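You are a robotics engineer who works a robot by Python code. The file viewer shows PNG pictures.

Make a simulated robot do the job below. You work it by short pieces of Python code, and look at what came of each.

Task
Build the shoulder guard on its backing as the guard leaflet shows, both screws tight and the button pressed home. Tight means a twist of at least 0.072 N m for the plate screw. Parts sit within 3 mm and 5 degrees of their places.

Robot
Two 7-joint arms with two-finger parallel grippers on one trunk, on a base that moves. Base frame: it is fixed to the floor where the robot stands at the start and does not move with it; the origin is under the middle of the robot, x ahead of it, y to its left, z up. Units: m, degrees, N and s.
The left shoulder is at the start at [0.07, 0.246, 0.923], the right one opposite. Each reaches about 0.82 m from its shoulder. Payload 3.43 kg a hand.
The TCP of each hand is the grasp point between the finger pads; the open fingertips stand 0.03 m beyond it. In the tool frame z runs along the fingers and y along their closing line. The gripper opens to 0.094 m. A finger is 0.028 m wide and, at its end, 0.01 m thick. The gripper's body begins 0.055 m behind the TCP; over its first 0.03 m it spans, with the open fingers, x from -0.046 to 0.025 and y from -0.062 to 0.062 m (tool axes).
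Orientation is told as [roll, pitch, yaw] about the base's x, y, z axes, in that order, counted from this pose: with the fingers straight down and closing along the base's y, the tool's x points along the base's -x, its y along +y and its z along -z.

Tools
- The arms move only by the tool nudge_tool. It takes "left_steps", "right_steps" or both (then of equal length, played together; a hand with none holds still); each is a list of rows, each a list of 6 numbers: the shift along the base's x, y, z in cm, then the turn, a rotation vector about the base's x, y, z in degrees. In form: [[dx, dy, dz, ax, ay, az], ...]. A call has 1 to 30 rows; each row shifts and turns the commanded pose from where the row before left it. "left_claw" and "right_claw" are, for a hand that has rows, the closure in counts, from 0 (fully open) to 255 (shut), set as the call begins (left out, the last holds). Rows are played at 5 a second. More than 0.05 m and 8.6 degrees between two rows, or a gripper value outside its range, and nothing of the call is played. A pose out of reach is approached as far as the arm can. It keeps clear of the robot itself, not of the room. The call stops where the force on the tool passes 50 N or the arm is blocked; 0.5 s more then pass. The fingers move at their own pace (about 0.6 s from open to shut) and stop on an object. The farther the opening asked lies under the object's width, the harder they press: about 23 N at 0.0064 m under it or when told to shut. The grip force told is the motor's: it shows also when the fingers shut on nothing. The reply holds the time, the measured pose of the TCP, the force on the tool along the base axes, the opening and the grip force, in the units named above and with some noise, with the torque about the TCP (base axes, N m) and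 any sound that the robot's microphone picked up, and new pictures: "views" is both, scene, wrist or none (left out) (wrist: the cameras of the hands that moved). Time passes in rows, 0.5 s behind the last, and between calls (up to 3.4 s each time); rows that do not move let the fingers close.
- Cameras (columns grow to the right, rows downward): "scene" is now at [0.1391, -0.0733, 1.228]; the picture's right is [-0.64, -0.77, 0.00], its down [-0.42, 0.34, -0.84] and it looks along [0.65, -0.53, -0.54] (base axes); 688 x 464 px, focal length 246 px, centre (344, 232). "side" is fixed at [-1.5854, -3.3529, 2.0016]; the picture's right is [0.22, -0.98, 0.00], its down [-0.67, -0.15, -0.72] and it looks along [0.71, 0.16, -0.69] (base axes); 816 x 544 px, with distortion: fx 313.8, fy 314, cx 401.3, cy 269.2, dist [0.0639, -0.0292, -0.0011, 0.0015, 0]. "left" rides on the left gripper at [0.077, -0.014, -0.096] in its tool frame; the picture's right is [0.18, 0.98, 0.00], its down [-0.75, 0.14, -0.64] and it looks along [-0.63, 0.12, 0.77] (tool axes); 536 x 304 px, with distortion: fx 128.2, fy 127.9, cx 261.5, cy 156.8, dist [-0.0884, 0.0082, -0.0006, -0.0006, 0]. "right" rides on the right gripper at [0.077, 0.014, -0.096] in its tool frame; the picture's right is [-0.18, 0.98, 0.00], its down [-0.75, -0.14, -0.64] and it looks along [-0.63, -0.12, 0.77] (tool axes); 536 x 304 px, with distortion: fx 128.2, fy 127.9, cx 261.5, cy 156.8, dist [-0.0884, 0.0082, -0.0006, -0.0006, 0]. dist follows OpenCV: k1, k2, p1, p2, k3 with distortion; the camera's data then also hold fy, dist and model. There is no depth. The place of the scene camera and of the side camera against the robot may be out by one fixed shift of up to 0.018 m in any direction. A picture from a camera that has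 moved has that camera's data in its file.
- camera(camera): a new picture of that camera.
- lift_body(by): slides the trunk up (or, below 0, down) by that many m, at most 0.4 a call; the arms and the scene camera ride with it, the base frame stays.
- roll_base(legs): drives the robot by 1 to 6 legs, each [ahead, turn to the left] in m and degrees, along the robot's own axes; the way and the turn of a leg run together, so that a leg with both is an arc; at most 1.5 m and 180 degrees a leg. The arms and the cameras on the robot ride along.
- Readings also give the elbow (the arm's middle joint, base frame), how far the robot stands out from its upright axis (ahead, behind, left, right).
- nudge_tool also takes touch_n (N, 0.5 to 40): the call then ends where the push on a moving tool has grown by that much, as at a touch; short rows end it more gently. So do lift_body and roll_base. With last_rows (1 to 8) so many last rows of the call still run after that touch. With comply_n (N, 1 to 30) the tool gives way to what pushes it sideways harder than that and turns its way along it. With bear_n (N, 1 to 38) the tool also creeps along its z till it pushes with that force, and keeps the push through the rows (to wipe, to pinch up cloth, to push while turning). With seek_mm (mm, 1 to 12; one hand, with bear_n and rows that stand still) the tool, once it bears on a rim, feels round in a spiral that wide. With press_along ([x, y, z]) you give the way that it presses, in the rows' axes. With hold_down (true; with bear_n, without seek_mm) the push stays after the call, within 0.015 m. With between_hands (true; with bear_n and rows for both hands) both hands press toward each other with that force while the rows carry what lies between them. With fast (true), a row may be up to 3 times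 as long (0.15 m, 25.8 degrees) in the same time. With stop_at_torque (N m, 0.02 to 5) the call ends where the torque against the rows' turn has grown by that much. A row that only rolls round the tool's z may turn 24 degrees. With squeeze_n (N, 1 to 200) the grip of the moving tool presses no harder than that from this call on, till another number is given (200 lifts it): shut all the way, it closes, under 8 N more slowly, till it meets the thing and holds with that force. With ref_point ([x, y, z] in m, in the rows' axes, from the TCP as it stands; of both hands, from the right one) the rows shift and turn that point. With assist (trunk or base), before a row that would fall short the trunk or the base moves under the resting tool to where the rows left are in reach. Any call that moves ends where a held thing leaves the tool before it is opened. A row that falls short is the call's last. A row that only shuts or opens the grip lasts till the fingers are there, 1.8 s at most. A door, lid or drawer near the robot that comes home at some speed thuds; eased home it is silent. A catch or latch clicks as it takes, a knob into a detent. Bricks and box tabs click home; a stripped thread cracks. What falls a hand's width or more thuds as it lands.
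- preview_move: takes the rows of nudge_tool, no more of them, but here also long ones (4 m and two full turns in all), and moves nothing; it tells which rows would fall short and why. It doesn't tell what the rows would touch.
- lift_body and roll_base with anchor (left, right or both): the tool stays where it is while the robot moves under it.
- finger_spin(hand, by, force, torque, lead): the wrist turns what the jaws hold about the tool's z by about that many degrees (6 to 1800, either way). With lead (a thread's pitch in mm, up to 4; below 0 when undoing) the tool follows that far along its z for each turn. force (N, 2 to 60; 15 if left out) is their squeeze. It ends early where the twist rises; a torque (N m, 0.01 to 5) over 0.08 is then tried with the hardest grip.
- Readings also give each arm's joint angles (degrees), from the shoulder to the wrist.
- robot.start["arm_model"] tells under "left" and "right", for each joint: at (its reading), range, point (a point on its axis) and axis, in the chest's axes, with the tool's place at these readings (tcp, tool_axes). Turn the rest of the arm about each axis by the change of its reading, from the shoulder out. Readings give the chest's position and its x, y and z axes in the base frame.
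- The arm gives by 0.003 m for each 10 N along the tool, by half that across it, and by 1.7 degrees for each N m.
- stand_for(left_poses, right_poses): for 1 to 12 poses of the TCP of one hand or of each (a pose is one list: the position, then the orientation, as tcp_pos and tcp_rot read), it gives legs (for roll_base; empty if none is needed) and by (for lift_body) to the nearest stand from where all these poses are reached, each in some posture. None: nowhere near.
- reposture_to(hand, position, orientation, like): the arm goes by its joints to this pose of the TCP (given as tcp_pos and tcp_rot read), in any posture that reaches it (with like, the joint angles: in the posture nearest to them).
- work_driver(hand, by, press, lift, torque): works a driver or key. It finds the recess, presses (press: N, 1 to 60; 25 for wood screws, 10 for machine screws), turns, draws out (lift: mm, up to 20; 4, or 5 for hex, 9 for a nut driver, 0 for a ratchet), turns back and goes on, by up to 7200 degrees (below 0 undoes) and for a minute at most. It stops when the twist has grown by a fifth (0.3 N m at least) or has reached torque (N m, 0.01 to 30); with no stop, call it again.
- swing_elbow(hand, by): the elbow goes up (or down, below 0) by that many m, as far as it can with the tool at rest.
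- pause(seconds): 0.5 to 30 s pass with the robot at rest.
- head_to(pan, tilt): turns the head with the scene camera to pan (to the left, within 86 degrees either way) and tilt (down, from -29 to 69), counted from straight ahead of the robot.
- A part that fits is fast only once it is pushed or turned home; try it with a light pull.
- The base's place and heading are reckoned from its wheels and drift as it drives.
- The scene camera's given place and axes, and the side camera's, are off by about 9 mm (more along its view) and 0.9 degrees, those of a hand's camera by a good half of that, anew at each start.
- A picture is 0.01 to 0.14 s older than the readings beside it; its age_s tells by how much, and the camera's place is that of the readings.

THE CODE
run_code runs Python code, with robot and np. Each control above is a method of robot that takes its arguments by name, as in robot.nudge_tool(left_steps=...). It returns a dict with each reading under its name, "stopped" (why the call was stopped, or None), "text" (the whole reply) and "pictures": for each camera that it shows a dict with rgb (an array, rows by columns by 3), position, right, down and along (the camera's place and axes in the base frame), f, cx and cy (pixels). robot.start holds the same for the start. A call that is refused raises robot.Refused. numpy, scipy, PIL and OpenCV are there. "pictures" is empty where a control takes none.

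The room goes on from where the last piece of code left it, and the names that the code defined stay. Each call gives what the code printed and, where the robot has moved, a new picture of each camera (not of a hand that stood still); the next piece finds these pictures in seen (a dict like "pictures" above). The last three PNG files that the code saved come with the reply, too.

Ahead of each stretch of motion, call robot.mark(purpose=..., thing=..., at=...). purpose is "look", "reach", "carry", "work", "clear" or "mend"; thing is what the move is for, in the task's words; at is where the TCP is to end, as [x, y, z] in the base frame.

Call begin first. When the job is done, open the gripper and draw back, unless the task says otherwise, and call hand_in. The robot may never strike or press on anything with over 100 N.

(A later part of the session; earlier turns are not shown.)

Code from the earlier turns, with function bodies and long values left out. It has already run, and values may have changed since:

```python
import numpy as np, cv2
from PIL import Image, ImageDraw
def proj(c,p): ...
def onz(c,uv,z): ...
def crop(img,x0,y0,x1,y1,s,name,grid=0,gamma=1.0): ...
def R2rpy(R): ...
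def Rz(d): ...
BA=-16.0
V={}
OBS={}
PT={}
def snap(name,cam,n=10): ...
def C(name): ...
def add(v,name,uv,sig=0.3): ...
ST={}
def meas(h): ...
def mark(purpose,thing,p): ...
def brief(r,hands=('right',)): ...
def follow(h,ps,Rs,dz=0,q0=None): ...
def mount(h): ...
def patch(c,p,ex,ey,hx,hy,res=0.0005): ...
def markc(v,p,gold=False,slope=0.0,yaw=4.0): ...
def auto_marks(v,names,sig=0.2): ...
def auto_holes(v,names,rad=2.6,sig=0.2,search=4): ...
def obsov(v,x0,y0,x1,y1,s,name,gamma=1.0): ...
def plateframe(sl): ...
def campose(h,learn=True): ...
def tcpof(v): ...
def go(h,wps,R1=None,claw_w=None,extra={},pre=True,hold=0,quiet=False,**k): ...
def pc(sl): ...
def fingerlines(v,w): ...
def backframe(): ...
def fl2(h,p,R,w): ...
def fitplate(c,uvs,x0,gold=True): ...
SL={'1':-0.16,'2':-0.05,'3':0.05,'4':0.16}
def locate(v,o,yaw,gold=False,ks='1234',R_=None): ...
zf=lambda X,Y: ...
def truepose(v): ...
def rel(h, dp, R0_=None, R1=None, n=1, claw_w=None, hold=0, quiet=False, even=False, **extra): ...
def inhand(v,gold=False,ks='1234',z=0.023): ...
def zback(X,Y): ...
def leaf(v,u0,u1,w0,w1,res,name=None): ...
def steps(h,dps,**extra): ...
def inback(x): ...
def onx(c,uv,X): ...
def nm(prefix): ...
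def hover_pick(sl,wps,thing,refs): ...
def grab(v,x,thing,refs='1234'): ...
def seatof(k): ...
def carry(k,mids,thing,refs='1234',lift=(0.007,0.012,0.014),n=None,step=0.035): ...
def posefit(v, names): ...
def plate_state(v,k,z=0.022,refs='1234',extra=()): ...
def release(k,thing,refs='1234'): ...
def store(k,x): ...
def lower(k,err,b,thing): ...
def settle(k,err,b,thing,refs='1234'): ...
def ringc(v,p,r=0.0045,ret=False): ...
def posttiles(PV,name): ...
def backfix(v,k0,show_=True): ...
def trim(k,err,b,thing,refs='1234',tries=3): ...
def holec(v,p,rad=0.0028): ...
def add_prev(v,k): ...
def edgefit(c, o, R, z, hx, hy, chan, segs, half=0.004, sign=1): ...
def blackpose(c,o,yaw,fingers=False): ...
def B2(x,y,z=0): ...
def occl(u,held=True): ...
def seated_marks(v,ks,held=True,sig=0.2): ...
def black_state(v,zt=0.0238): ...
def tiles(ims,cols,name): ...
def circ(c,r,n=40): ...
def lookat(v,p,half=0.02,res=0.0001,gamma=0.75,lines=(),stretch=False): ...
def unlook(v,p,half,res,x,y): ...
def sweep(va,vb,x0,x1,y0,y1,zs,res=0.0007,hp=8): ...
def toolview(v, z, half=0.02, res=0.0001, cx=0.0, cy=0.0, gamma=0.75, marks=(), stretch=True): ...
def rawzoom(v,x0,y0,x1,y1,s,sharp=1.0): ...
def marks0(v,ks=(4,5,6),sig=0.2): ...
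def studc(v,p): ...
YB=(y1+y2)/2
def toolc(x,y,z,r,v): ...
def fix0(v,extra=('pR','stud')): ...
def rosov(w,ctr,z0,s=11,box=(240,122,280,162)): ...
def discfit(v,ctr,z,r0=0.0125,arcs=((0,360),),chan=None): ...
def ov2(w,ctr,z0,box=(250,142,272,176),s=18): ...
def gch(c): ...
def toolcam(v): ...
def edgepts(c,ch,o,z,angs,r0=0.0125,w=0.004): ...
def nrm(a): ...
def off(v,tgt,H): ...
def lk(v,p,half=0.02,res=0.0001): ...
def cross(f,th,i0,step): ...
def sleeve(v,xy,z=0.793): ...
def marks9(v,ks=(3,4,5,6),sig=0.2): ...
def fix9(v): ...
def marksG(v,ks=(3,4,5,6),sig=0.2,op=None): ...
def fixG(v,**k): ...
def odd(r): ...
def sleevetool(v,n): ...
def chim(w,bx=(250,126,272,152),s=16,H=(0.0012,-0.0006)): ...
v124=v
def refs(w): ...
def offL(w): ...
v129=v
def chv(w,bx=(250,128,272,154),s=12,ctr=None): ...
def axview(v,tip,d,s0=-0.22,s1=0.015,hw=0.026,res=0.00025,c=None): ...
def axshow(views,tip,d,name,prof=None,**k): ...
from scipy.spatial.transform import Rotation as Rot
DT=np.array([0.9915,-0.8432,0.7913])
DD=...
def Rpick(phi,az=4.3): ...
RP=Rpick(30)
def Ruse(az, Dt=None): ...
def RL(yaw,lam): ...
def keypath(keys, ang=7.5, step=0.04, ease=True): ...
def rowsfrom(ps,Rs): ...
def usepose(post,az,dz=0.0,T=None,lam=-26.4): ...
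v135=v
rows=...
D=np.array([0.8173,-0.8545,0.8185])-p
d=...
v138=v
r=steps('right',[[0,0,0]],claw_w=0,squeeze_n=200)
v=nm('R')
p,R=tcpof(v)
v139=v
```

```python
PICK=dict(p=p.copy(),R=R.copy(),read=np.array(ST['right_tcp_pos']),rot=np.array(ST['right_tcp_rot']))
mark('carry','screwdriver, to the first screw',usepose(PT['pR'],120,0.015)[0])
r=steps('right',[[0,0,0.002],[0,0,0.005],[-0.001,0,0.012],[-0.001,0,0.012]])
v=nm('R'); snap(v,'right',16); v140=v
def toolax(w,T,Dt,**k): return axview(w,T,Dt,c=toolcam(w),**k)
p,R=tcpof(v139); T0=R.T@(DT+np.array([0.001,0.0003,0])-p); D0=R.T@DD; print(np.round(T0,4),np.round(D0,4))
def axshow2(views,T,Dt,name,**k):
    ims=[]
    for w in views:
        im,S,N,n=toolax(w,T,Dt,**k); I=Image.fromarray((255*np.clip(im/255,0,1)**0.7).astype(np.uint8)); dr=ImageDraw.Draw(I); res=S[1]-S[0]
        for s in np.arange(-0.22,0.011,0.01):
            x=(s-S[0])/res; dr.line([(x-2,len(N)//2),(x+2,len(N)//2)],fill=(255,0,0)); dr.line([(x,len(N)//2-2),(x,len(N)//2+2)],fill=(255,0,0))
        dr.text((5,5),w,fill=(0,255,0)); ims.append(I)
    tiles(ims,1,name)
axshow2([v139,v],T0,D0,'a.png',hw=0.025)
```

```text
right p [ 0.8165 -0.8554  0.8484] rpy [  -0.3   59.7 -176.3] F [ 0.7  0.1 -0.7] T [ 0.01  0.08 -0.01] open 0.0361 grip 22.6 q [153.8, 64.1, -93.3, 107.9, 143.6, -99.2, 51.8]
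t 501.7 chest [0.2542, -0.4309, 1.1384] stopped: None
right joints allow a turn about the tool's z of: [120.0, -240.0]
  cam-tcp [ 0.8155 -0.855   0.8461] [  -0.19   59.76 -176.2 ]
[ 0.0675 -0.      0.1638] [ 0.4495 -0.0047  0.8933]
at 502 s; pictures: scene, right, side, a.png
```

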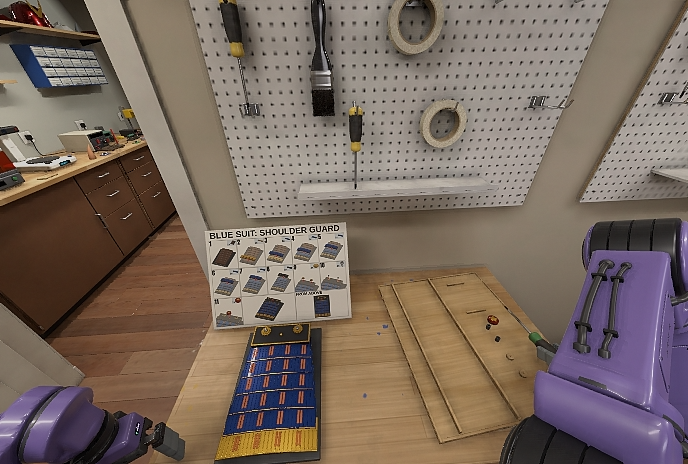

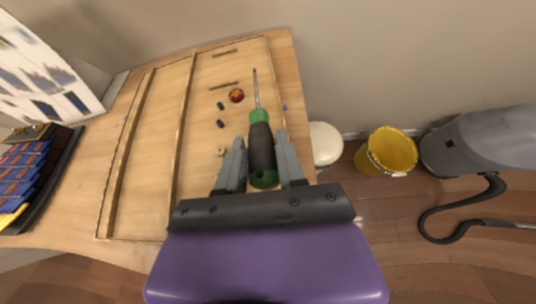

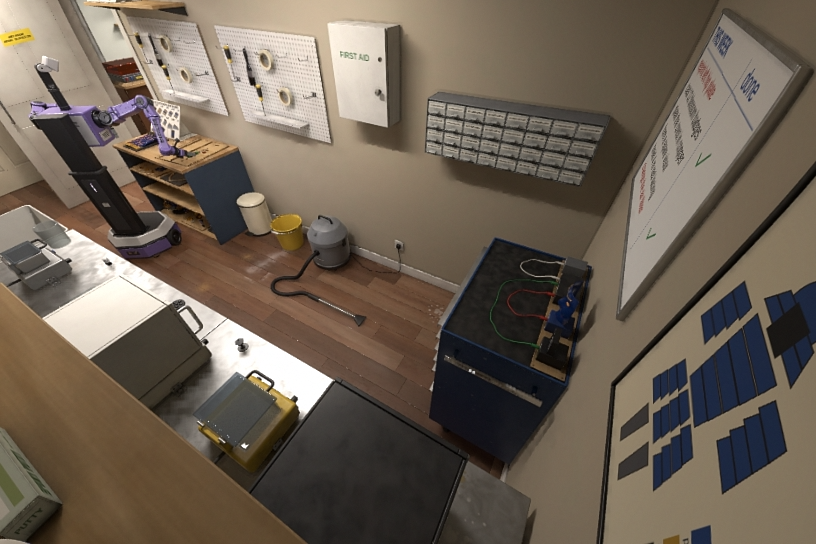

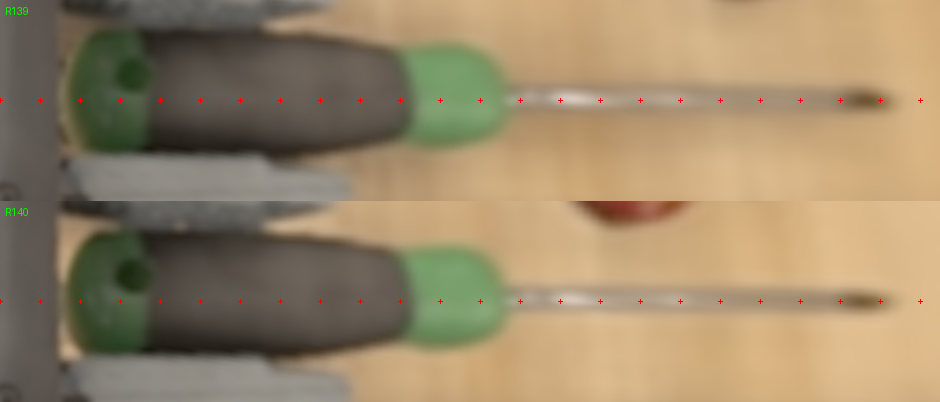

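```python
T0=np.array([0.0675,-0.0001,0.1638]); D0=np.array([0.4495,0.007,0.8933]); D0/=np.linalg.norm(D0)
pU,RU=usepose(PT['pR'],120,0.022,T=T0,lam=-26.7); print(np.round(pU,4))
pc,Rc=meas('right')[:2] if isinstance(meas('right'),tuple) else (None,None)
pc=np.array([0.816,-0.855,0.847])
keysC=[[*pc,-176.2,60],[0.817,-0.838,0.905,-170,57.5],[0.832,-0.715,0.985,-128,37],[0.875,-0.50,1.045,-50,0],[0.93,-0.32,1.05,45,-22],[*pU,120,-26.7]]
ps,Rs,Q=keypath(keysC,ang=8.2,step=0.045); rows=rowsfrom(ps,Rs); print(len(rows),np.linalg.norm(np.array(rows)[:,3:],axis=1).max())
print('tip z min',min((a+R_@T0)[2] for a,R_ in list(zip(ps,Rs))[3:]))
idx=list(range(0,len(ps),2)); 
if idx[-1]!=len(ps)-1: idx.append(len(ps)-1)
pv=robot.preview_move(right_steps=rowsfrom([ps[i] for i in idx],[Rs[i] for i in idx])); print(pv['text'][:600])
F=follow('right',ps,Rs)
for (q,e),k,p_,R_ in list(zip(F,Q,ps,Rs))[::4]: print(np.round(k,3),np.round(q),'tip',np.round(p_+R_@T0,3))
```

```text
[ 0.9692 -0.231   1.0432]
41 8.131545529171898
tip z min 0.8664999999999999
right hand would fall short: row 9, 10, 11, 12, 13, 14, 15, 16, 17, 18, 19, 20, 21 (row 9: joint 2, 6 at its end (1 is at the shoulder); short by 0.03 m and 12.0 degrees; another posture of the arm reaches the last pose; with assist the robot looks for a place from which the rows are in reach)
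[   0.816   -0.855    0.847 -176.2     60.   ] [154.  64. -93. 108. 144. -99.  52.] tip [ 0.991 -0.843  0.824]
[   0.82    -0.803    0.942 -157.932   51.88 ] [ 147.   44.  -95.  117.  127. -105.   59.] tip [ 0.978 -0.739  0.894]
[   0.832   -0.717    0.984 -128.811   37.392] [ 134.   23.  -89.  121.  112. -108.   57.] tip [ 0.928 -0.598  0.895]
[  0.846  -0.633   1.015 -99.89   22.512] [ 125.   -2.  -85.  125.  104. -109.   51.] tip [ 0.867 -0.51   0.89 ]
[  0.863  -0.551   1.038 -70.778   8.019] [140. -22. -68. 127.  78. -88.  42.] tip [ 0.833 -0.467  0.885]
[  0.881  -0.478   1.046 -40.225  -3.061] [163. -22. -39. 127.  49. -64.  36.] tip [ 0.836 -0.44   0.879]
[  0.899  -0.413   1.048  -8.952 -11.991] [169. -22. -25. 127.  43. -51.  16.] tip [ 0.867 -0.408  0.874]
[  0.917  -0.355   1.05   22.813 -18.95 ] [169. -21. -20. 125.  52. -44. -21.] tip [ 0.908 -0.359  0.873]
[  0.935  -0.306   1.05   55.079 -22.965] [167.  -5. -14. 118.  47. -42. -49.] tip [ 0.937 -0.304  0.873]
[  0.953  -0.264   1.047  87.498 -25.594] [158.   8.  -8. 104.  41. -53. -68.] tip [ 0.953 -0.254  0.871]
[  0.968  -0.233   1.044 117.561 -26.693] [146.  14.   0.  86.  37. -72. -80.] tip [ 0.962 -0.221  0.867]
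at 502 s; pictures: scene, side
```

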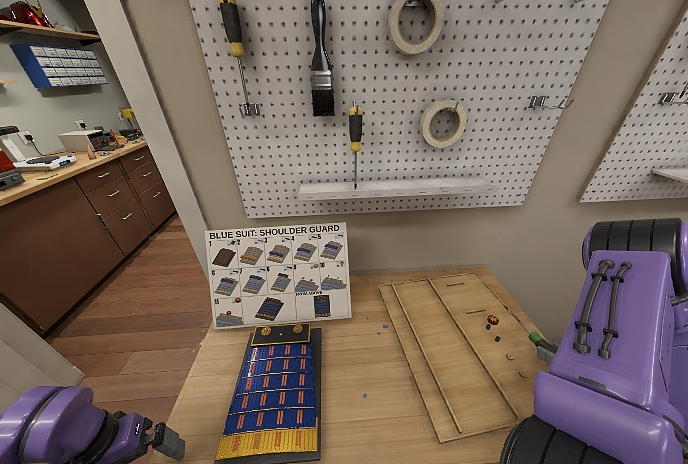

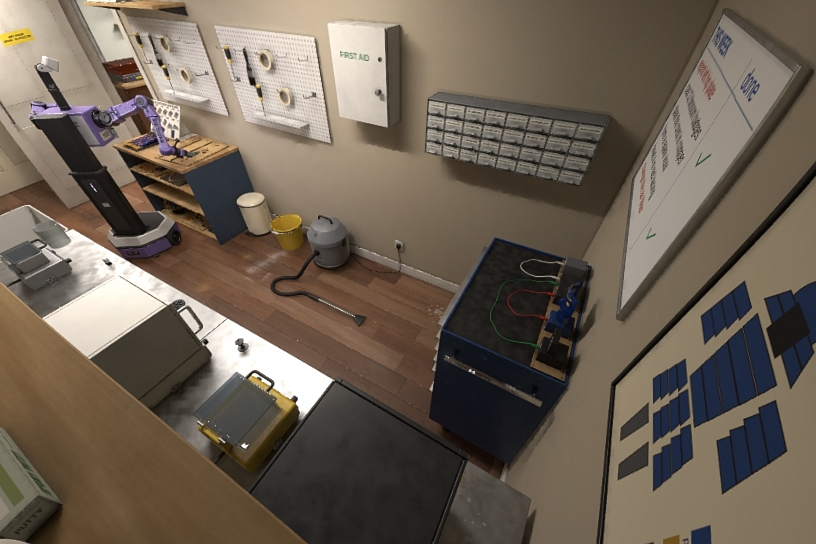

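```python
def pvw(ps,Rs,k=2):
    idx=list(range(0,len(ps),k))
    if idx[-1]!=len(ps)-1: idx.append(len(ps)-1)
    while len(idx)>31: idx.pop(len(idx)//2)
    return robot.preview_move(right_steps=rowsfrom([ps[i] for i in idx],[Rs[i] for i in idx]))['text'][:330]
dzT=0.11
cands={'a':[[0.816,-0.855,0.957,-176.2,60],[0.85,-0.78,0.99,-130,35],[0.90,-0.58,1.035,-45,0],[0.935,-0.35,1.045,45,-22],[*pU,120,-26.7]],
 'b':[[0.816,-0.855,0.957,-176.2,60],[0.87,-0.80,1.0,-120,28],[0.92,-0.66,1.035,-30,-8],[0.945,-0.42,1.045,55,-23],[*pU,120,-26.7]]}
for n,keys in cands.items():
    ps,Rs,Q=keypath(keys,ang=8.2,step=0.045); print(n,len(ps)-1,'tipmin',round(min((a+R_@T0)[2] for a,R_ in zip(ps,Rs)),3),pvw(ps,Rs))
```

```text
a 41 tipmin 0.866 right hand would fall short: row 11 (row 11: the arm would meet the robot's body; short by 0.007 m and 3.0 degrees; another posture of the arm reaches the last pose; with assist the robot looks for a place from which the rows are in reach)
b 41 tipmin 0.863 every row is in reach
at 502 s; pictures: scene, side
```

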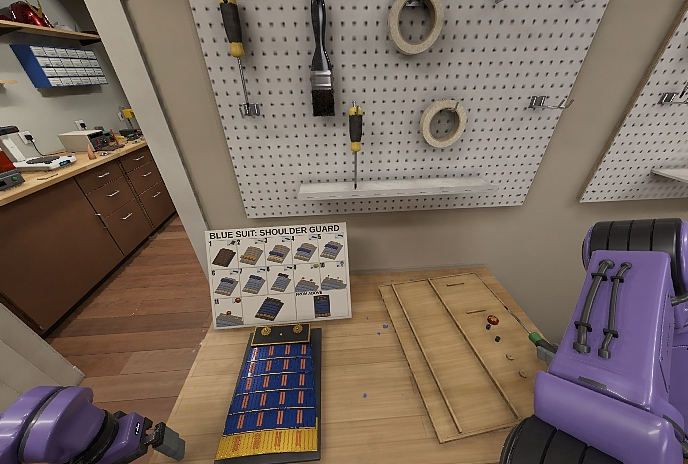

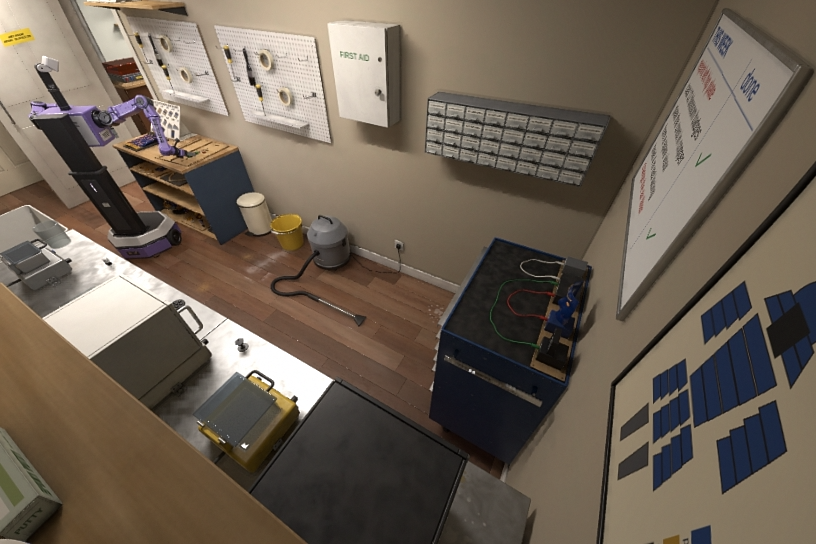

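```python
r=robot.lift_body(by=0.11); brief(r,('right',))
p1,R1=campose('right'); print(np.round(p1,4))
kb=cands['b']
ps,Rs,Q=keypath(kb,ang=8.3,step=0.045); n1=27
rows=rowsfrom(ps,Rs)
pv=robot.preview_move(right_steps=rows[:n1]); print(pv['text'][:300])
if 'every row' in pv['text']:
    r=robot.nudge_tool(right_steps=rows[:n1]); brief(r,('right',))
    if not r['stopped']:
        pv=robot.preview_move(right_steps=rows[n1:]); print(pv['text'][:300]); print(np.round(Q[n1],3), np.round(campose('right')[0],4))
        v=nm('R'); snap(v,'right',12); v141=v; axshow2([v140,v],T0,D0,'a.png',hw=0.025)
```

```text
right p [ 0.8156 -0.8565  0.9567] rpy [  -0.5   59.6 -176.4] F [ 0.1 -0.3 -1.5] T [-0.    0.05  0.03] open 0.0361 grip 22.4 q [152.1, 64.3, -92.1, 107.8, 144.5, -100.0, 52.5]
t 503.4 chest [0.2531, -0.4313, 1.2482] stopped: None
[ 0.8155 -0.8555  0.9547]
every row is in reach
right p [ 0.9349 -0.5204  1.0446] rpy [  0.1 -18.9  21.4] F [-0.1 -0.5 -1.5] T [ 0.02  0.01 -0.01] open 0.0363 grip 22.6 q [138.7, -11.6, -48.6, 129.3, 99.0, -49.2, -80.8]
t 510.0 chest [0.2536, -0.431, 1.2484] stopped: None
right joints allow a turn about the tool's z of: [250.0, -90.0]
every row is in reach
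[  0.935  -0.522   1.043  21.446 -18.756] [ 0.9348 -0.52    1.0438]
at 510 s; pictures: scene, right, left, side, a.png
```

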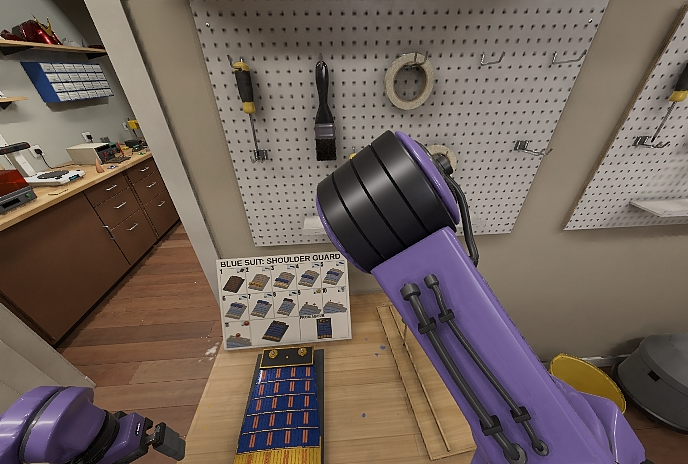

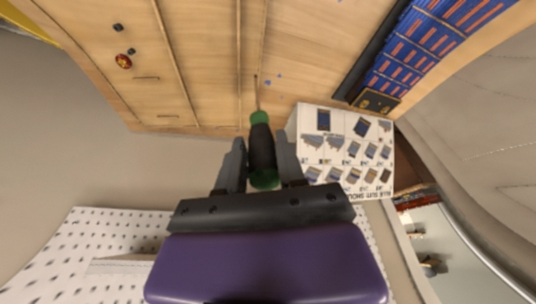

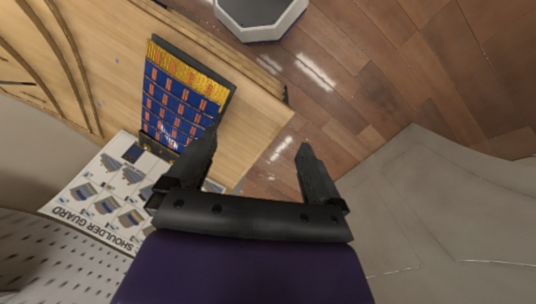

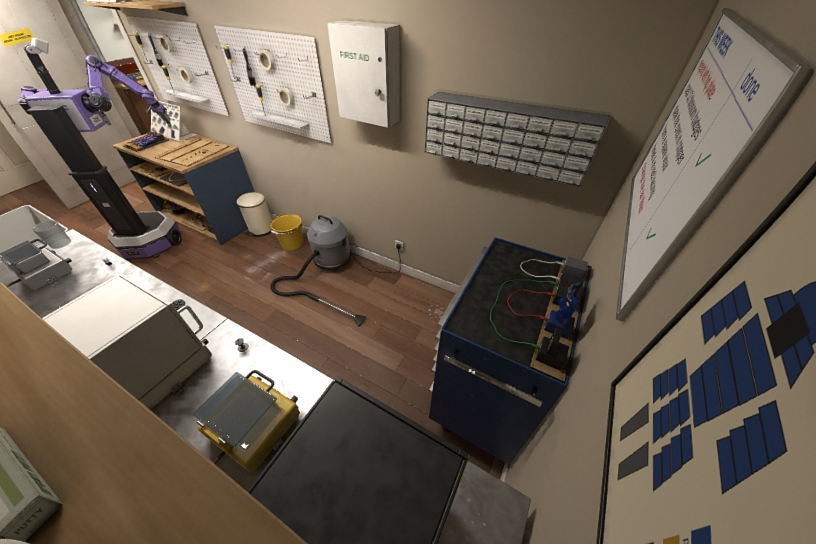

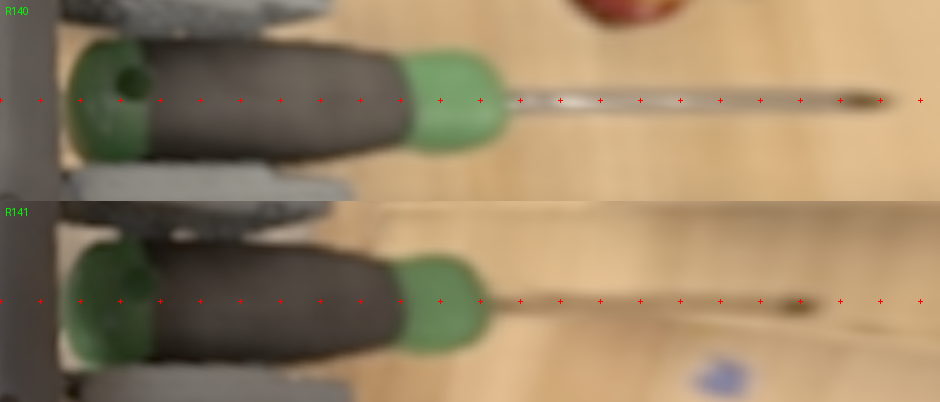

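```python
PIV=T0-0.17*D0; LT=0.171
def tipblob(w,T,Dt):
    im,S,N,n=toolax(w,T,Dt,s0=-0.03,s1=0.02,hw=0.008); g=im.mean(-1)
    g=cv2.GaussianBlur(g,(0,0),2); bg=np.median(g); i,j=np.unravel_index(np.argmin(g),g.shape)
    wgt=np.clip((g[i,j]+0.45*(bg-g[i,j]))-g,0,None); s=(wgt.sum(0)@S)/wgt.sum(); nn=(wgt.sum(1)@N)/wgt.sum()
    return proj(toolcam(w),T+s*Dt+nn*n),s,nn
def fromblob(w,uv,Lb):
    c=toolcam(w); a=c['position']; b=onz(c,uv,0.15); d=(b-a)/np.linalg.norm(b-a); m=a-PIV
    t=-(m@d)+np.sqrt((m@d)**2-m@m+Lb**2); D=(a+t*d-PIV)/Lb; return PIV+LT*D,D
uv,s,nn=tipblob(v140,T0,D0); LB=0.17+s; print(uv,s,nn,LB)
D1=Rot.from_rotvec([0,-np.radians(3.6),0]).apply(D0); T1=PIV+LT*D1
uv,s,nn=tipblob(v141,T1,D1); T1,D1=fromblob(v141,uv,LB); print(uv,s,nn,np.round(T1,4),np.round(D1,4),np.degrees(np.arctan2(D1[0],D1[2])))
lam=-np.degrees(np.arctan2(D1[0],D1[2]))
pU,RU=usepose(PT['pR'],120,0.020,T=T1,lam=lam); print(np.round(pU,4))
keysD=[list(Q[n1]),[0.946,-0.40,1.045,60,-22.5],[*pU,120,lam]]
ps,Rs,Q2=keypath(keysD,ang=8.0,step=0.04); rows=rowsfrom(ps,Rs); print(len(rows))
pv=robot.preview_move(right_steps=rows); print(pv['text'][:300])
if 'every row' in pv['text']:
    r=robot.nudge_tool(right_steps=rows+[[0]*6]); brief(r,('right',))
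    v=nm('R'); snap(v,'right',16); v142=v; axshow2([v141,v],T1,D1,'a.png',hw=0.025); crop(V[v],200,30,320,130,8,'b.png')
```

```text
[254.0467  70.5199] -0.0050845934266545885 0.000194738059549475 0.1649154065733454
[255.2265  75.9396] -0.005479486554684781 3.561942139239706e-05 [ 0.0585 -0.      0.1691] [0.3943 0.0075 0.9189] 23.225805836728096
[ 0.9691 -0.2306  1.043 ]
15
every row is in reach
right p [ 0.9687 -0.23    1.043 ] rpy [  0.  -23.2 119.5] F [ 1.4  0.2 -1. ] T [-0.01 -0.   -0.01] open 0.0363 grip 23.2 q [129.3, -10.2, -21.5, 85.8, 74.8, -73.5, -105.6]
t 513.4 chest [0.2537, -0.431, 1.2486] stopped: None
right joints allow a turn about the tool's z of: [270.0, -70.0]
at 513 s; pictures: scene, right, side, a.png, b.png
```

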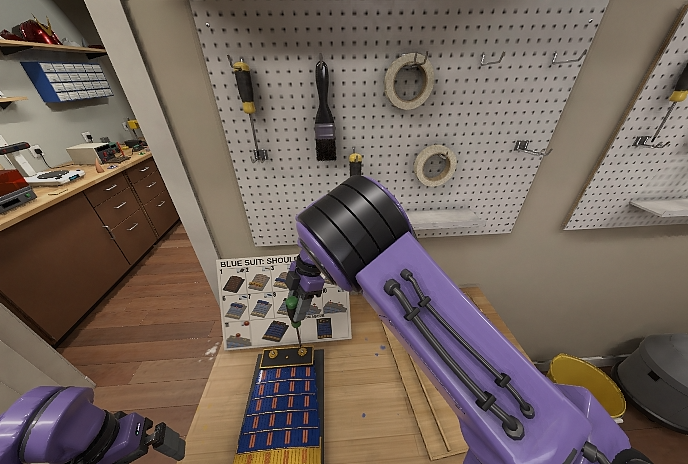

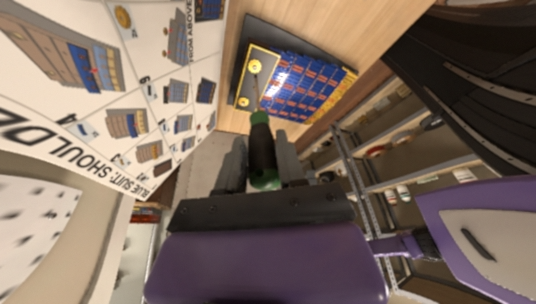

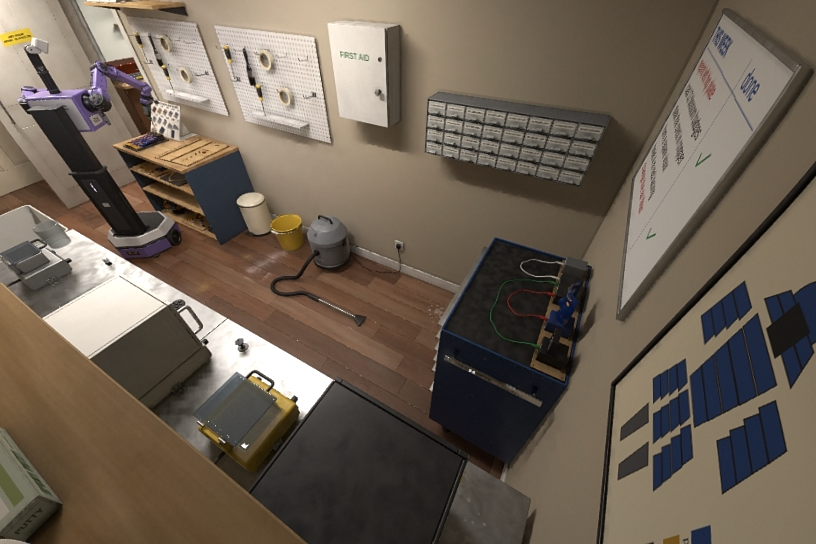

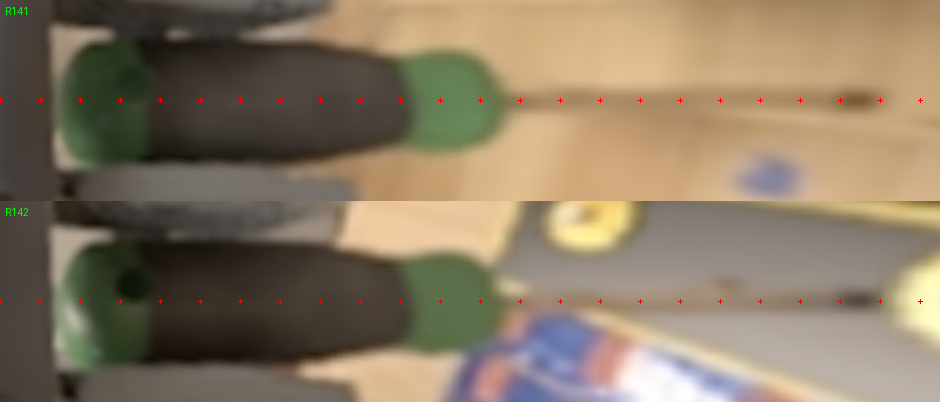

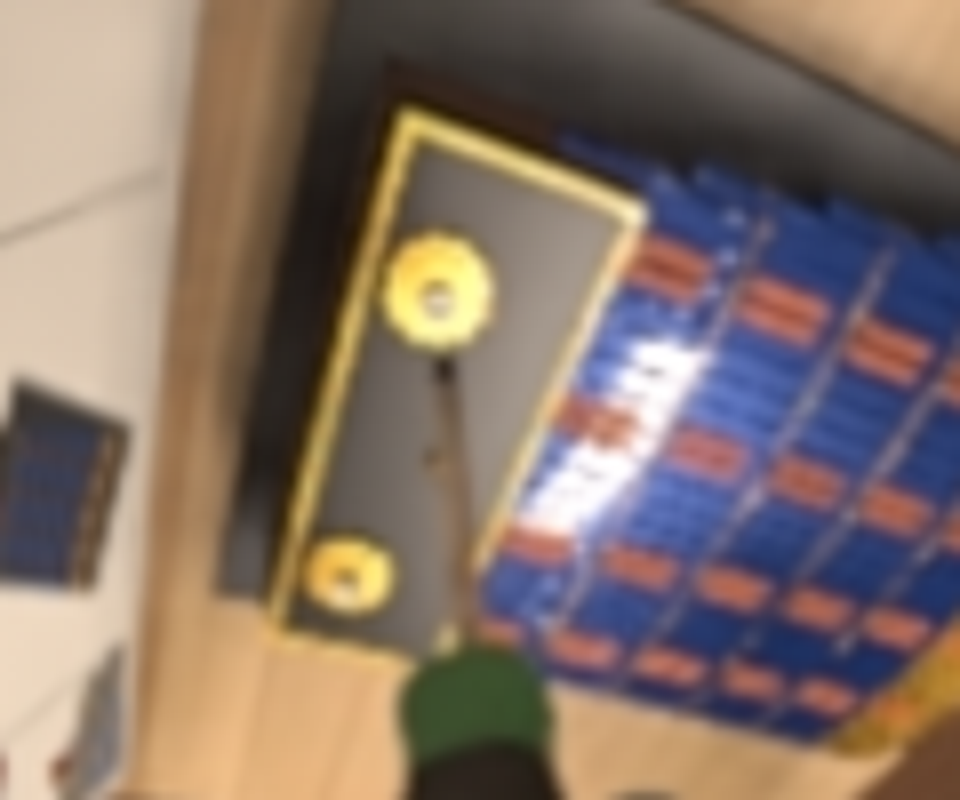

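```python
def marksD(v,ks=(3,4,5,6),sig=0.2):
    c=C(v); got=[]
    for k in ks:
        for j in '1234':
            n='b%d%s'%(k,j)
            cs=np.array([proj(c,PT[n]+Rz(YB)@np.array([a,b_,0])) for a in (-0.013,0,0.013) for b_ in (-0.007,0.007)])
            def occ(u): return (u[1]>107 and 245<u[0]<275) or (u[1]>126 and 222<u[0]<300) or u[1]>178 or u[1]<3 or u[0]<3 or u[0]>530
            xs=255.2+(cs[:,1]-75)*0.1; side=cs[:,0]-xs
            if any(occ(u) for u in cs) or (cs[:,1].max()>70 and side.min()<2 and side.max()>-2): OBS.pop((v,n),None); continue
            im,A,B,ok=patch(c,PT[n],Rz(YB)@[1,0,0],Rz(YB)@[0,1,SL[j]],0.0135,0.010)
            if not ok or (im.min(-1)>150).mean()>0.01: OBS.pop((v,n),None); continue
            uv=markc(c,PT[n],False,SL[j],YB)
            if uv is not None: add(v,n,uv,sig); got.append(n)
    return got
def headc(v,p,z=0.8445,rad=0.0065):
    c=C(v); ch=gch(c).astype(np.float32); o=np.r_[p[:2],z]
    for it in range(3):
        g=np.arange(-rad,rad+1e-9,0.00025); X_,Y_=np.meshgrid(g,g); P=o+np.stack([X_,Y_,0*X_],-1); uv=proj(c,P.reshape(-1,3)).reshape(*X_.shape,2).astype(np.float32)
        f=cv2.remap(ch,uv[...,0],uv[...,1],cv2.INTER_CUBIC); m=np.hypot(X_,Y_)<=rad; bg=np.median(f[m&(np.hypot(X_,Y_)>rad-0.001)])
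        w=np.clip(bg-0.35*(bg-f[m].min())-f,0,None)*m; o=o+np.array([(w*X_).sum(),(w*Y_).sum(),0])/w.sum()
    return o
def fixD(v):
    g=marksD(v); posefit(v,g); return truepose(v)
p,R=fixD(v); print(np.round(p,4),np.round(R2rpy(R),2))
for n in ('pR','pL'):
    o=headc(v,PT[n]); o2,r0,er=discfit(v,PT[n],0.8397); print(n,'head',np.round((o-PT[n])[:2]*1e3,2),'rosette',np.round((o2-PT[n])[:2]*1e3,2),round(r0*1e3,1))
for w in (v124,v129):
    print(w,'head R',np.round((headc(w,PT['pR'])-PT['pR'])[:2]*1e3,2),'ros',np.round((discfit(w,PT['pR'],0.8397)[0]-PT['pR'])[:2]*1e3,2))
uv,s,nn=tipblob(v,T1,D1); T2,D2=fromblob(v,uv,LB); print(uv,np.round(T2,4),np.round(D2,4))
print('tip',np.round(p+R@T1,4),np.round(p+R@T2,4),'axis',np.round(R@D2,4))
vs2=nm('S'); snap(vs2,'scene',12); lookat(vs2,[0.963,-0.219,0.87],0.05,0.0002,stretch=True,lines=[[p+R@T2,p+R@(T2-0.02*D2)],circ([*PT['pR'][:2],0.8427],0.012)]).save('a.png')
```

```text
R142 fit 11 rms 0.12 [-0.73  0.6   0.2 ] [ 0.04  0.06 -0.  ]
[ 0.9685 -0.229   1.0442] [ -0.   -23.13 119.69]
pR head [-0.67  0.93] rosette [-0.12  0.37] 13.0
pL head [0.06 5.73] rosette [-0.66  1.27] 13.1
R124 head R [ 0.4  -0.11] ros [ 0.42 -0.54]
R129 head R [-0.33  0.41] ros [-0.35 -0.22]
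[255.0759  75.8122] [ 0.0588 -0.0002  0.169 ] [0.3959 0.0062 0.9183]
tip [ 0.9623 -0.218   0.8657] [ 0.9626 -0.2182  0.8657] axis [-0.0037 -0.006  -1.    ]
at 513 s; pictures: a.png
```

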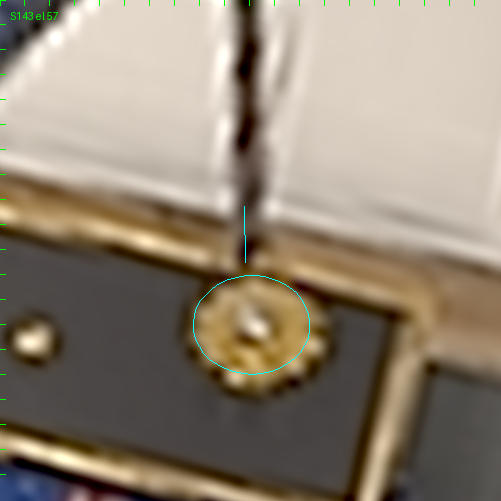

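```python
T1,D1=(T1+T2)/2,(D1+D2)/2
HR=PT['pR']+np.array([-0.0003,0.00085,0]); HR[2]=0.8458
def dov(v,H,T,box=(240,52,270,86),s=13):
    a=rawzoom(v,*box,s,sharp=0.6); d=ImageDraw.Draw(a); c=C(v); ct=toolcam(v)
    for L in (circ([*H[:2],0.8397],0.0127),circ([*H[:2],0.8445],0.004)):
        d.line([tuple(u) for u in (proj(c,L)-box[:2]+.5)*s],fill=(0,255,255))
    u=(proj(ct,T)-box[:2]+.5)*s; d.ellipse([u[0]-2,u[1]-2,u[0]+2,u[1]+2],fill=(255,0,0))
    return a
r=steps('right',[[0,-0.0002,-0.005],[0,-0.0002,-0.007],[0,0,-0.004],[0,0,0]])
v=nm('R'); snap(v,'right',20); p,R=fixD(v); v143=v
print('tip-head',np.round((p+R@T1-HR)*1e3,2),'axis',np.round(R@D1,4))
o2,r0,er=discfit(v,PT['pR'],0.8397,arcs=((140,460),)); print('rosette',np.round((o2-PT['pR'])[:2]*1e3,2),round(r0*1e3,1))
tiles([dov(v142,HR,T1),dov(v,HR,T1),rawzoom(v,240,52,270,86,13,sharp=0.6)],3,'a.png')
```

```text
right p [ 0.9696 -0.2285  1.028 ] rpy [  0.  -23.2 119.5] F [-0.1  0.8 -0.6] T [0.   0.02 0.  ] open 0.0363 grip 23.5 q [127.5, -9.7, -21.1, 85.6, 74.8, -71.5, -107.2]
t 514.7 chest [0.2535, -0.4311, 1.2486] stopped: None
right joints allow a turn about the tool's z of: [280.0, -70.0]
  cam-tcp [ 0.9681 -0.2293  1.0273] [ -0.15 -23.25 119.55]
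R144 fit 11 rms 0.12 [-0.57 -0.15 -0.03] [-0.02  0.03  0.03]
tip-head [-0.83  0.42  3.01] axis [-0.0041 -0.0031 -1.    ]
rosette [-0.67  0.09] 12.8
at 515 s; pictures: scene, right, side, a.png
```

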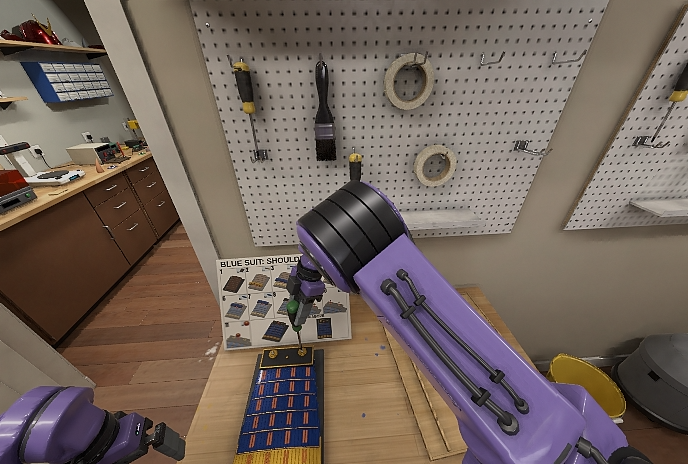

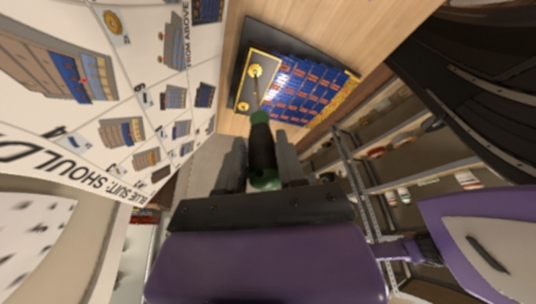

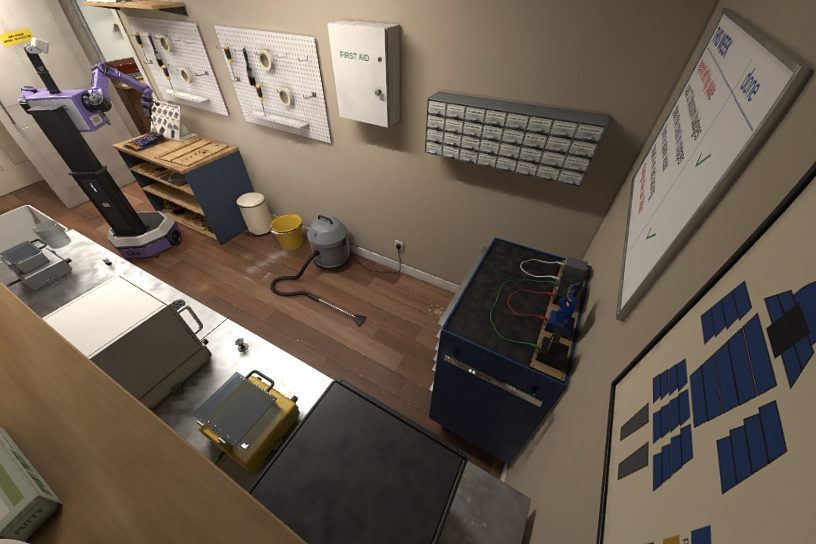

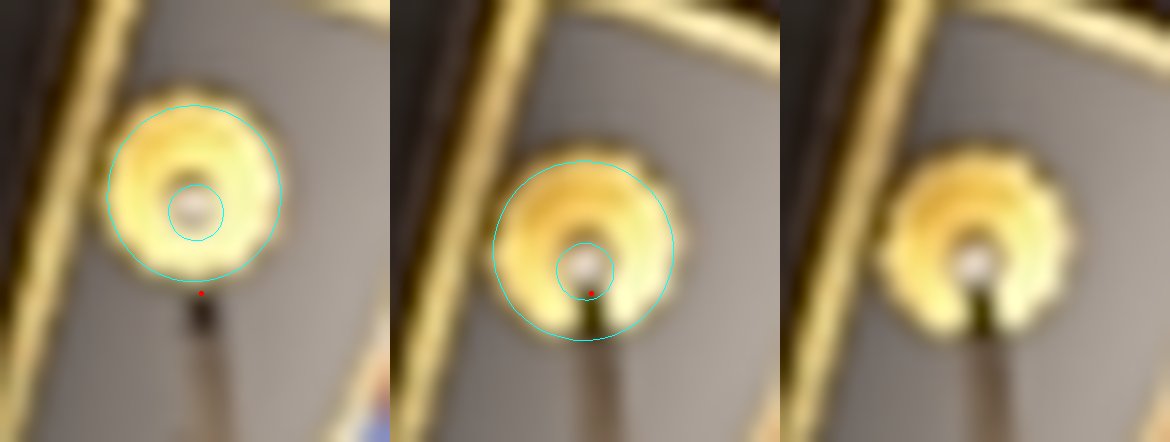

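```python
HR=PT['pR']+np.array([-0.0001,0.0002,0]); HR[2]=0.8458
mark('work','first screw, tighten with the screwdriver',np.r_[p[:2],p[2]-0.005])
r=steps('right',[[0.0008,-0.0009,-0.0005],[0,0,-0.0005]]+[[0,0,-0.0005]]*16,touch_n=2.5)
v=nm('R'); snap(v,'right',20); p,R=fixD(v); v145=v
print('tip-head',np.round((p+R@T1-HR)*1e3,2),'axis',np.round(R@D1,4))
o2,r0,er=discfit(v,PT['pR'],0.8397,arcs=((140,460),)); print('rosette',np.round((o2-PT['pR'])[:2]*1e3,2),round(r0*1e3,1))
tiles([dov(v143,HR,T1),dov(v,HR,T1),rawzoom(v,240,52,270,86,13,sharp=0.6)],3,'a.png')
```

```text
right p [ 0.9696 -0.2315  1.0223] rpy [  0.  -23.4 119.6] F [-0.5 -0.3  0.5] T [-0.02  0.04  0.  ] open 0.0363 grip 22.9 q [126.8, -9.2, -21.0, 85.1, 74.6, -71.1, -107.6]
t 517.8 chest [0.2533, -0.431, 1.2486] stopped: stopped in row 13 (right hand): the force on the tool changed by as much as was asked; the commanded pose now lies on the row's line, as far along as the tool got
right joints allow a turn about the tool's z of: [280.0, -130.0]
stopped in row 13 (right hand): the force on the tool changed by as much as was asked; the commanded pose now lies on the row's line, as far along as the tool got
  cam-tcp [ 0.9697 -0.2308  1.0218] [ -0.05 -23.36 119.66]
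R145 fit 11 rms 0.12 [-0.79  0.03  0.25] [-0.    0.06  0.01]
tip-head [-0.22  0.05 -2.12] axis [-0.007  -0.0018 -1.    ]
rosette [-0.3   0.03] 12.7
at 518 s; pictures: scene, right, side, a.png
```

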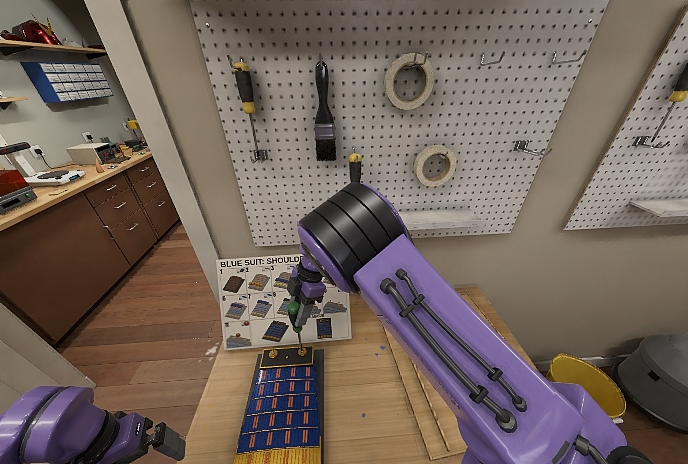

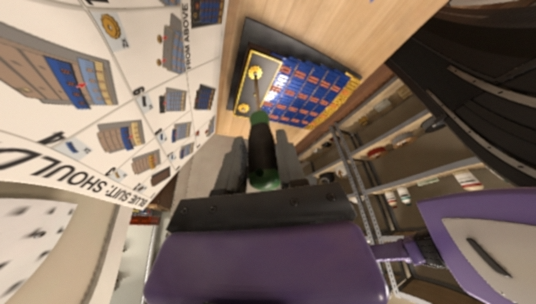

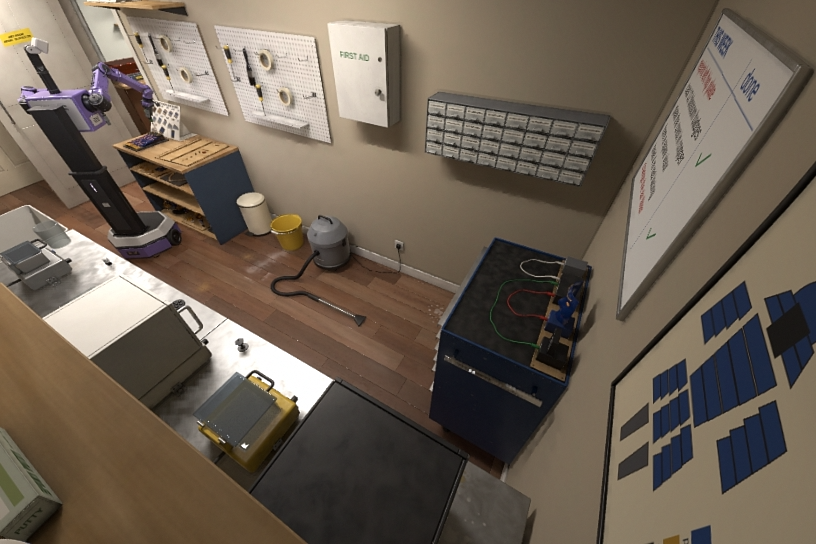

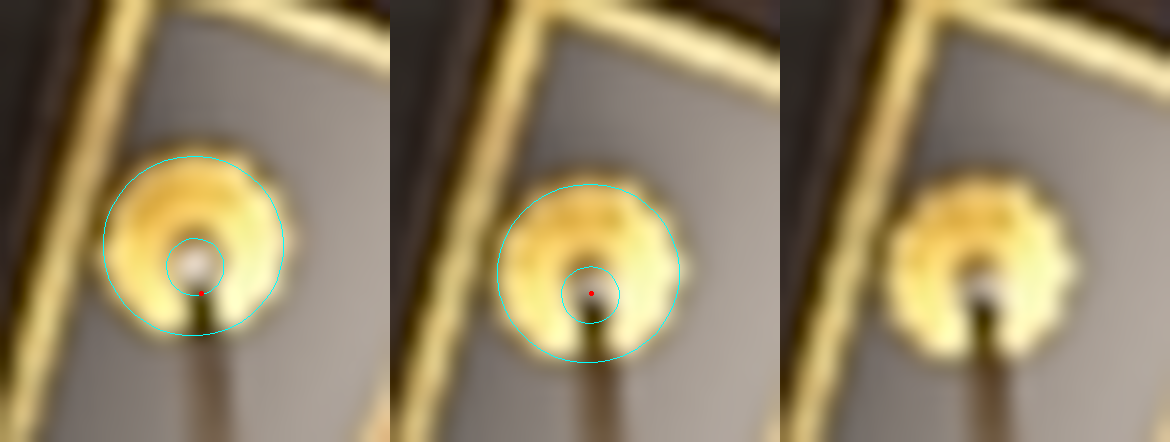

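```python
def turn(deg,per=5,bear=10,stop=0.11,pre=3):
    p_,R_=campose('right'); ref=Rz(BA)@(R_@T1); n=int(round(abs(deg)/per))
    rows=[[0]*6]*pre+[[0,0,0,0,0,-deg/n]]*n
    kw=dict(right_steps=rows,ref_point=[float(x) for x in ref],bear_n=bear,press_along=[0,0,-1])
    if stop: kw['stop_at_torque']=stop
    r=robot.nudge_tool(**kw); brief(r,('right',)); print(odd(r)); return r
def look(H,prev=None):
    v=nm('R'); snap(v,'right',20); p,R=fixD(v)
    print('tip-head',np.round((p+R@T1-H)*1e3,2),'axis',np.round(R@D1,4))
    im,S,N,n=toolax(v,T1,D1,hw=0.025); 
    A=Image.fromarray((255*np.clip(im/255,0,1)**0.7).astype(np.uint8)); ims=[dov(v,H,T1),rawzoom(v,240,52,270,86,13,sharp=0.6)]
    if prev: ims=[dov(prev,H,T1)]+ims
    tiles(ims,len(ims),'a.png'); axshow2(([prev] if prev else [])+[v],T1,D1,'b.png',hw=0.025)
    return v,p,R
r=turn(60)
v146,p,R=look(HR,v145)
```

```text
right p [ 0.9568 -0.2319  1.0199] rpy [ -0.9 -23.5  60.5] F [ 0.4 -0.8  7.9] T [-0.04 -0.15  0.08] open 0.0364 grip 23.4 q [137.6, -18.5, -15.6, 106.3, 86.0, -37.6, -78.4]
t 521.3 chest [0.2523, -0.4313, 1.2484] stopped: None
right joints allow a turn about the tool's z of: [10.0, -210.0]
['clock: 521.3', "right joints allow a turn about the tool's z of: [10.0, -210.0]"]
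R146 fit 11 rms 0.42 [-0.44 -0.3  -2.06] [-0.03  0.01 -0.06]
tip-head [ 2.15  0.66 -5.35] axis [ 0.0077 -0.0017 -1.    ]
at 521 s; pictures: scene, right, side, a.png, b.png
```

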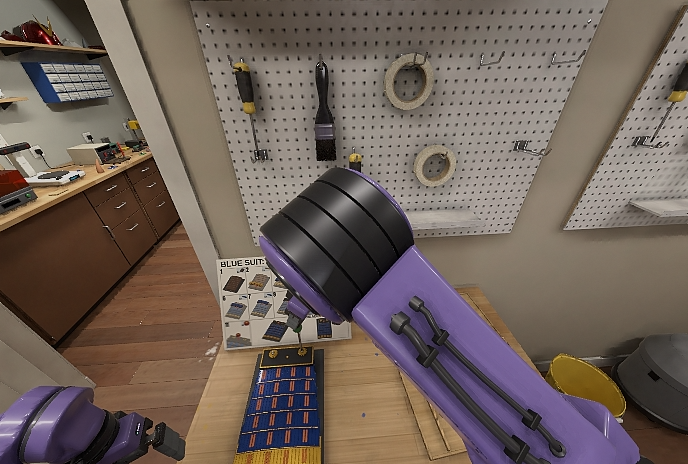

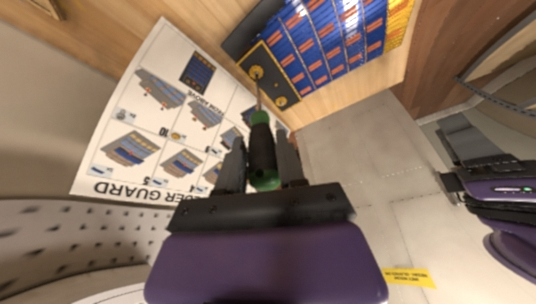

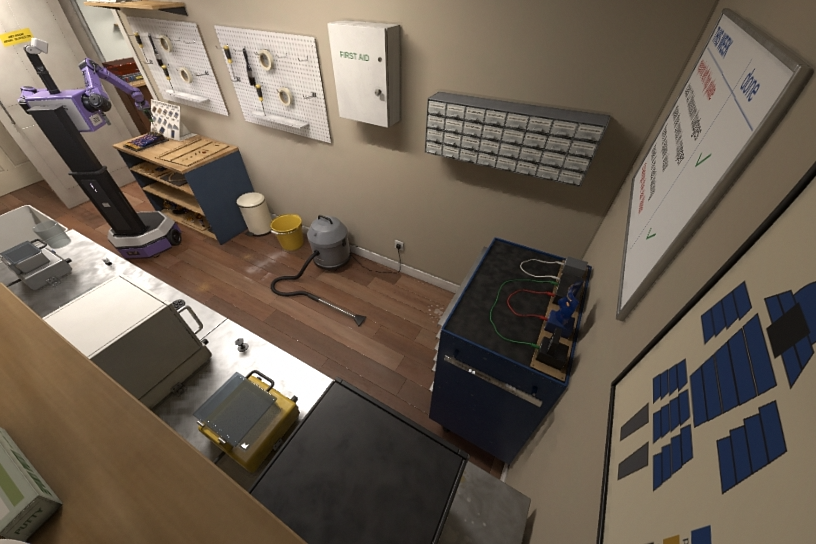

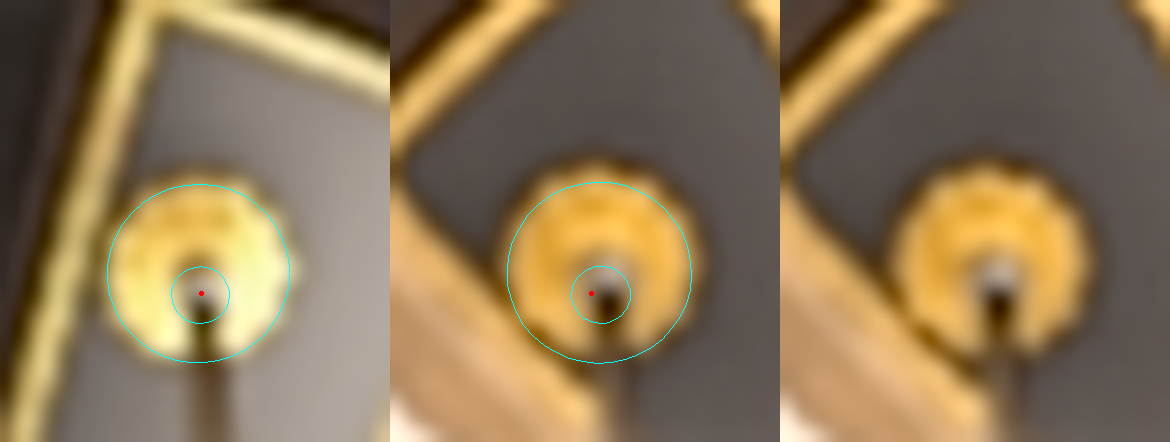

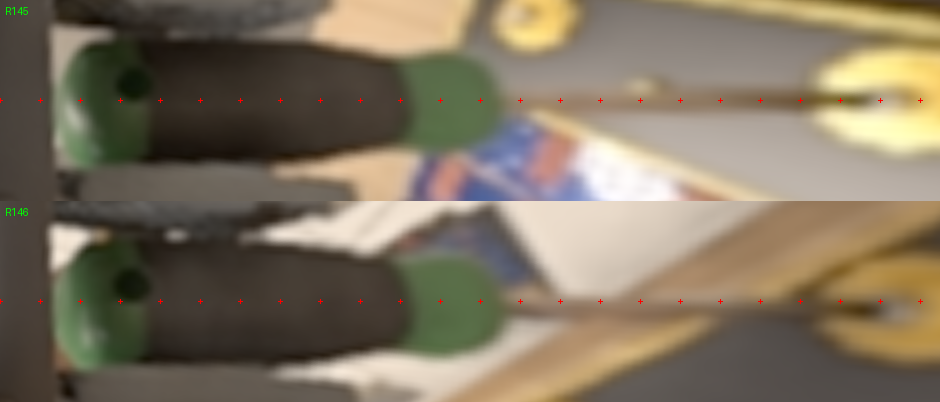

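```python
def tw(r):
    p_,R_=campose('right'); a=Rz(BA)@(R_@T1); F=np.array(r['right_wrist_force']); T=np.array(r['right_ft_torque'])
    return round(float(T[2]-(a[0]*F[1]-a[1]*F[0])),3)
print('end of turn',tw(r))
for i in range(2):
    r=robot.pause(seconds=0.5); print('pause',tw(r),r['right_wrist_force'],r['right_ft_torque'])
def nudge_turn(deg,bear=10,stop=None,n=1):
    p_,R_=campose('right'); ref=Rz(BA)@(R_@T1)
    kw=dict(right_steps=[[0,0,0,0,0,-deg/n]]*n,ref_point=[float(x) for x in ref],bear_n=bear,press_along=[0,0,-1])
    if stop: kw['stop_at_torque']=stop
    r=robot.nudge_tool(**kw); brief(r,()); t=tw(r)
    print('twist',t,'F',r['right_wrist_force'],'T',r['right_ft_torque'],'z',r['right_tcp_pos'][2],'yaw',r['right_tcp_rot'][2]+16,[l for l in odd(r) if not l.startswith(('clock','right joints'))]); return r,t
r,t=nudge_turn(4,n=2)
```

```text
end of turn 0.092
pause 0.016 [0.1, 0.4, 7.1] [-0.08, -0.14, 0.02]
pause 0.043 [1.2, -1.2, 7.5] [-0.05, -0.16, 0.02]
t 523.3 chest [0.2513, -0.4308, 1.2494] stopped: None
right joints allow a turn about the tool's z of: [0.0, -100.0]
twist 0.124 F [0.5, -1.6, 10.9] T [-0.04, -0.16, 0.1] z 1.0202 yaw 56.6 []
at 523 s; pictures: scene, right, side
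```

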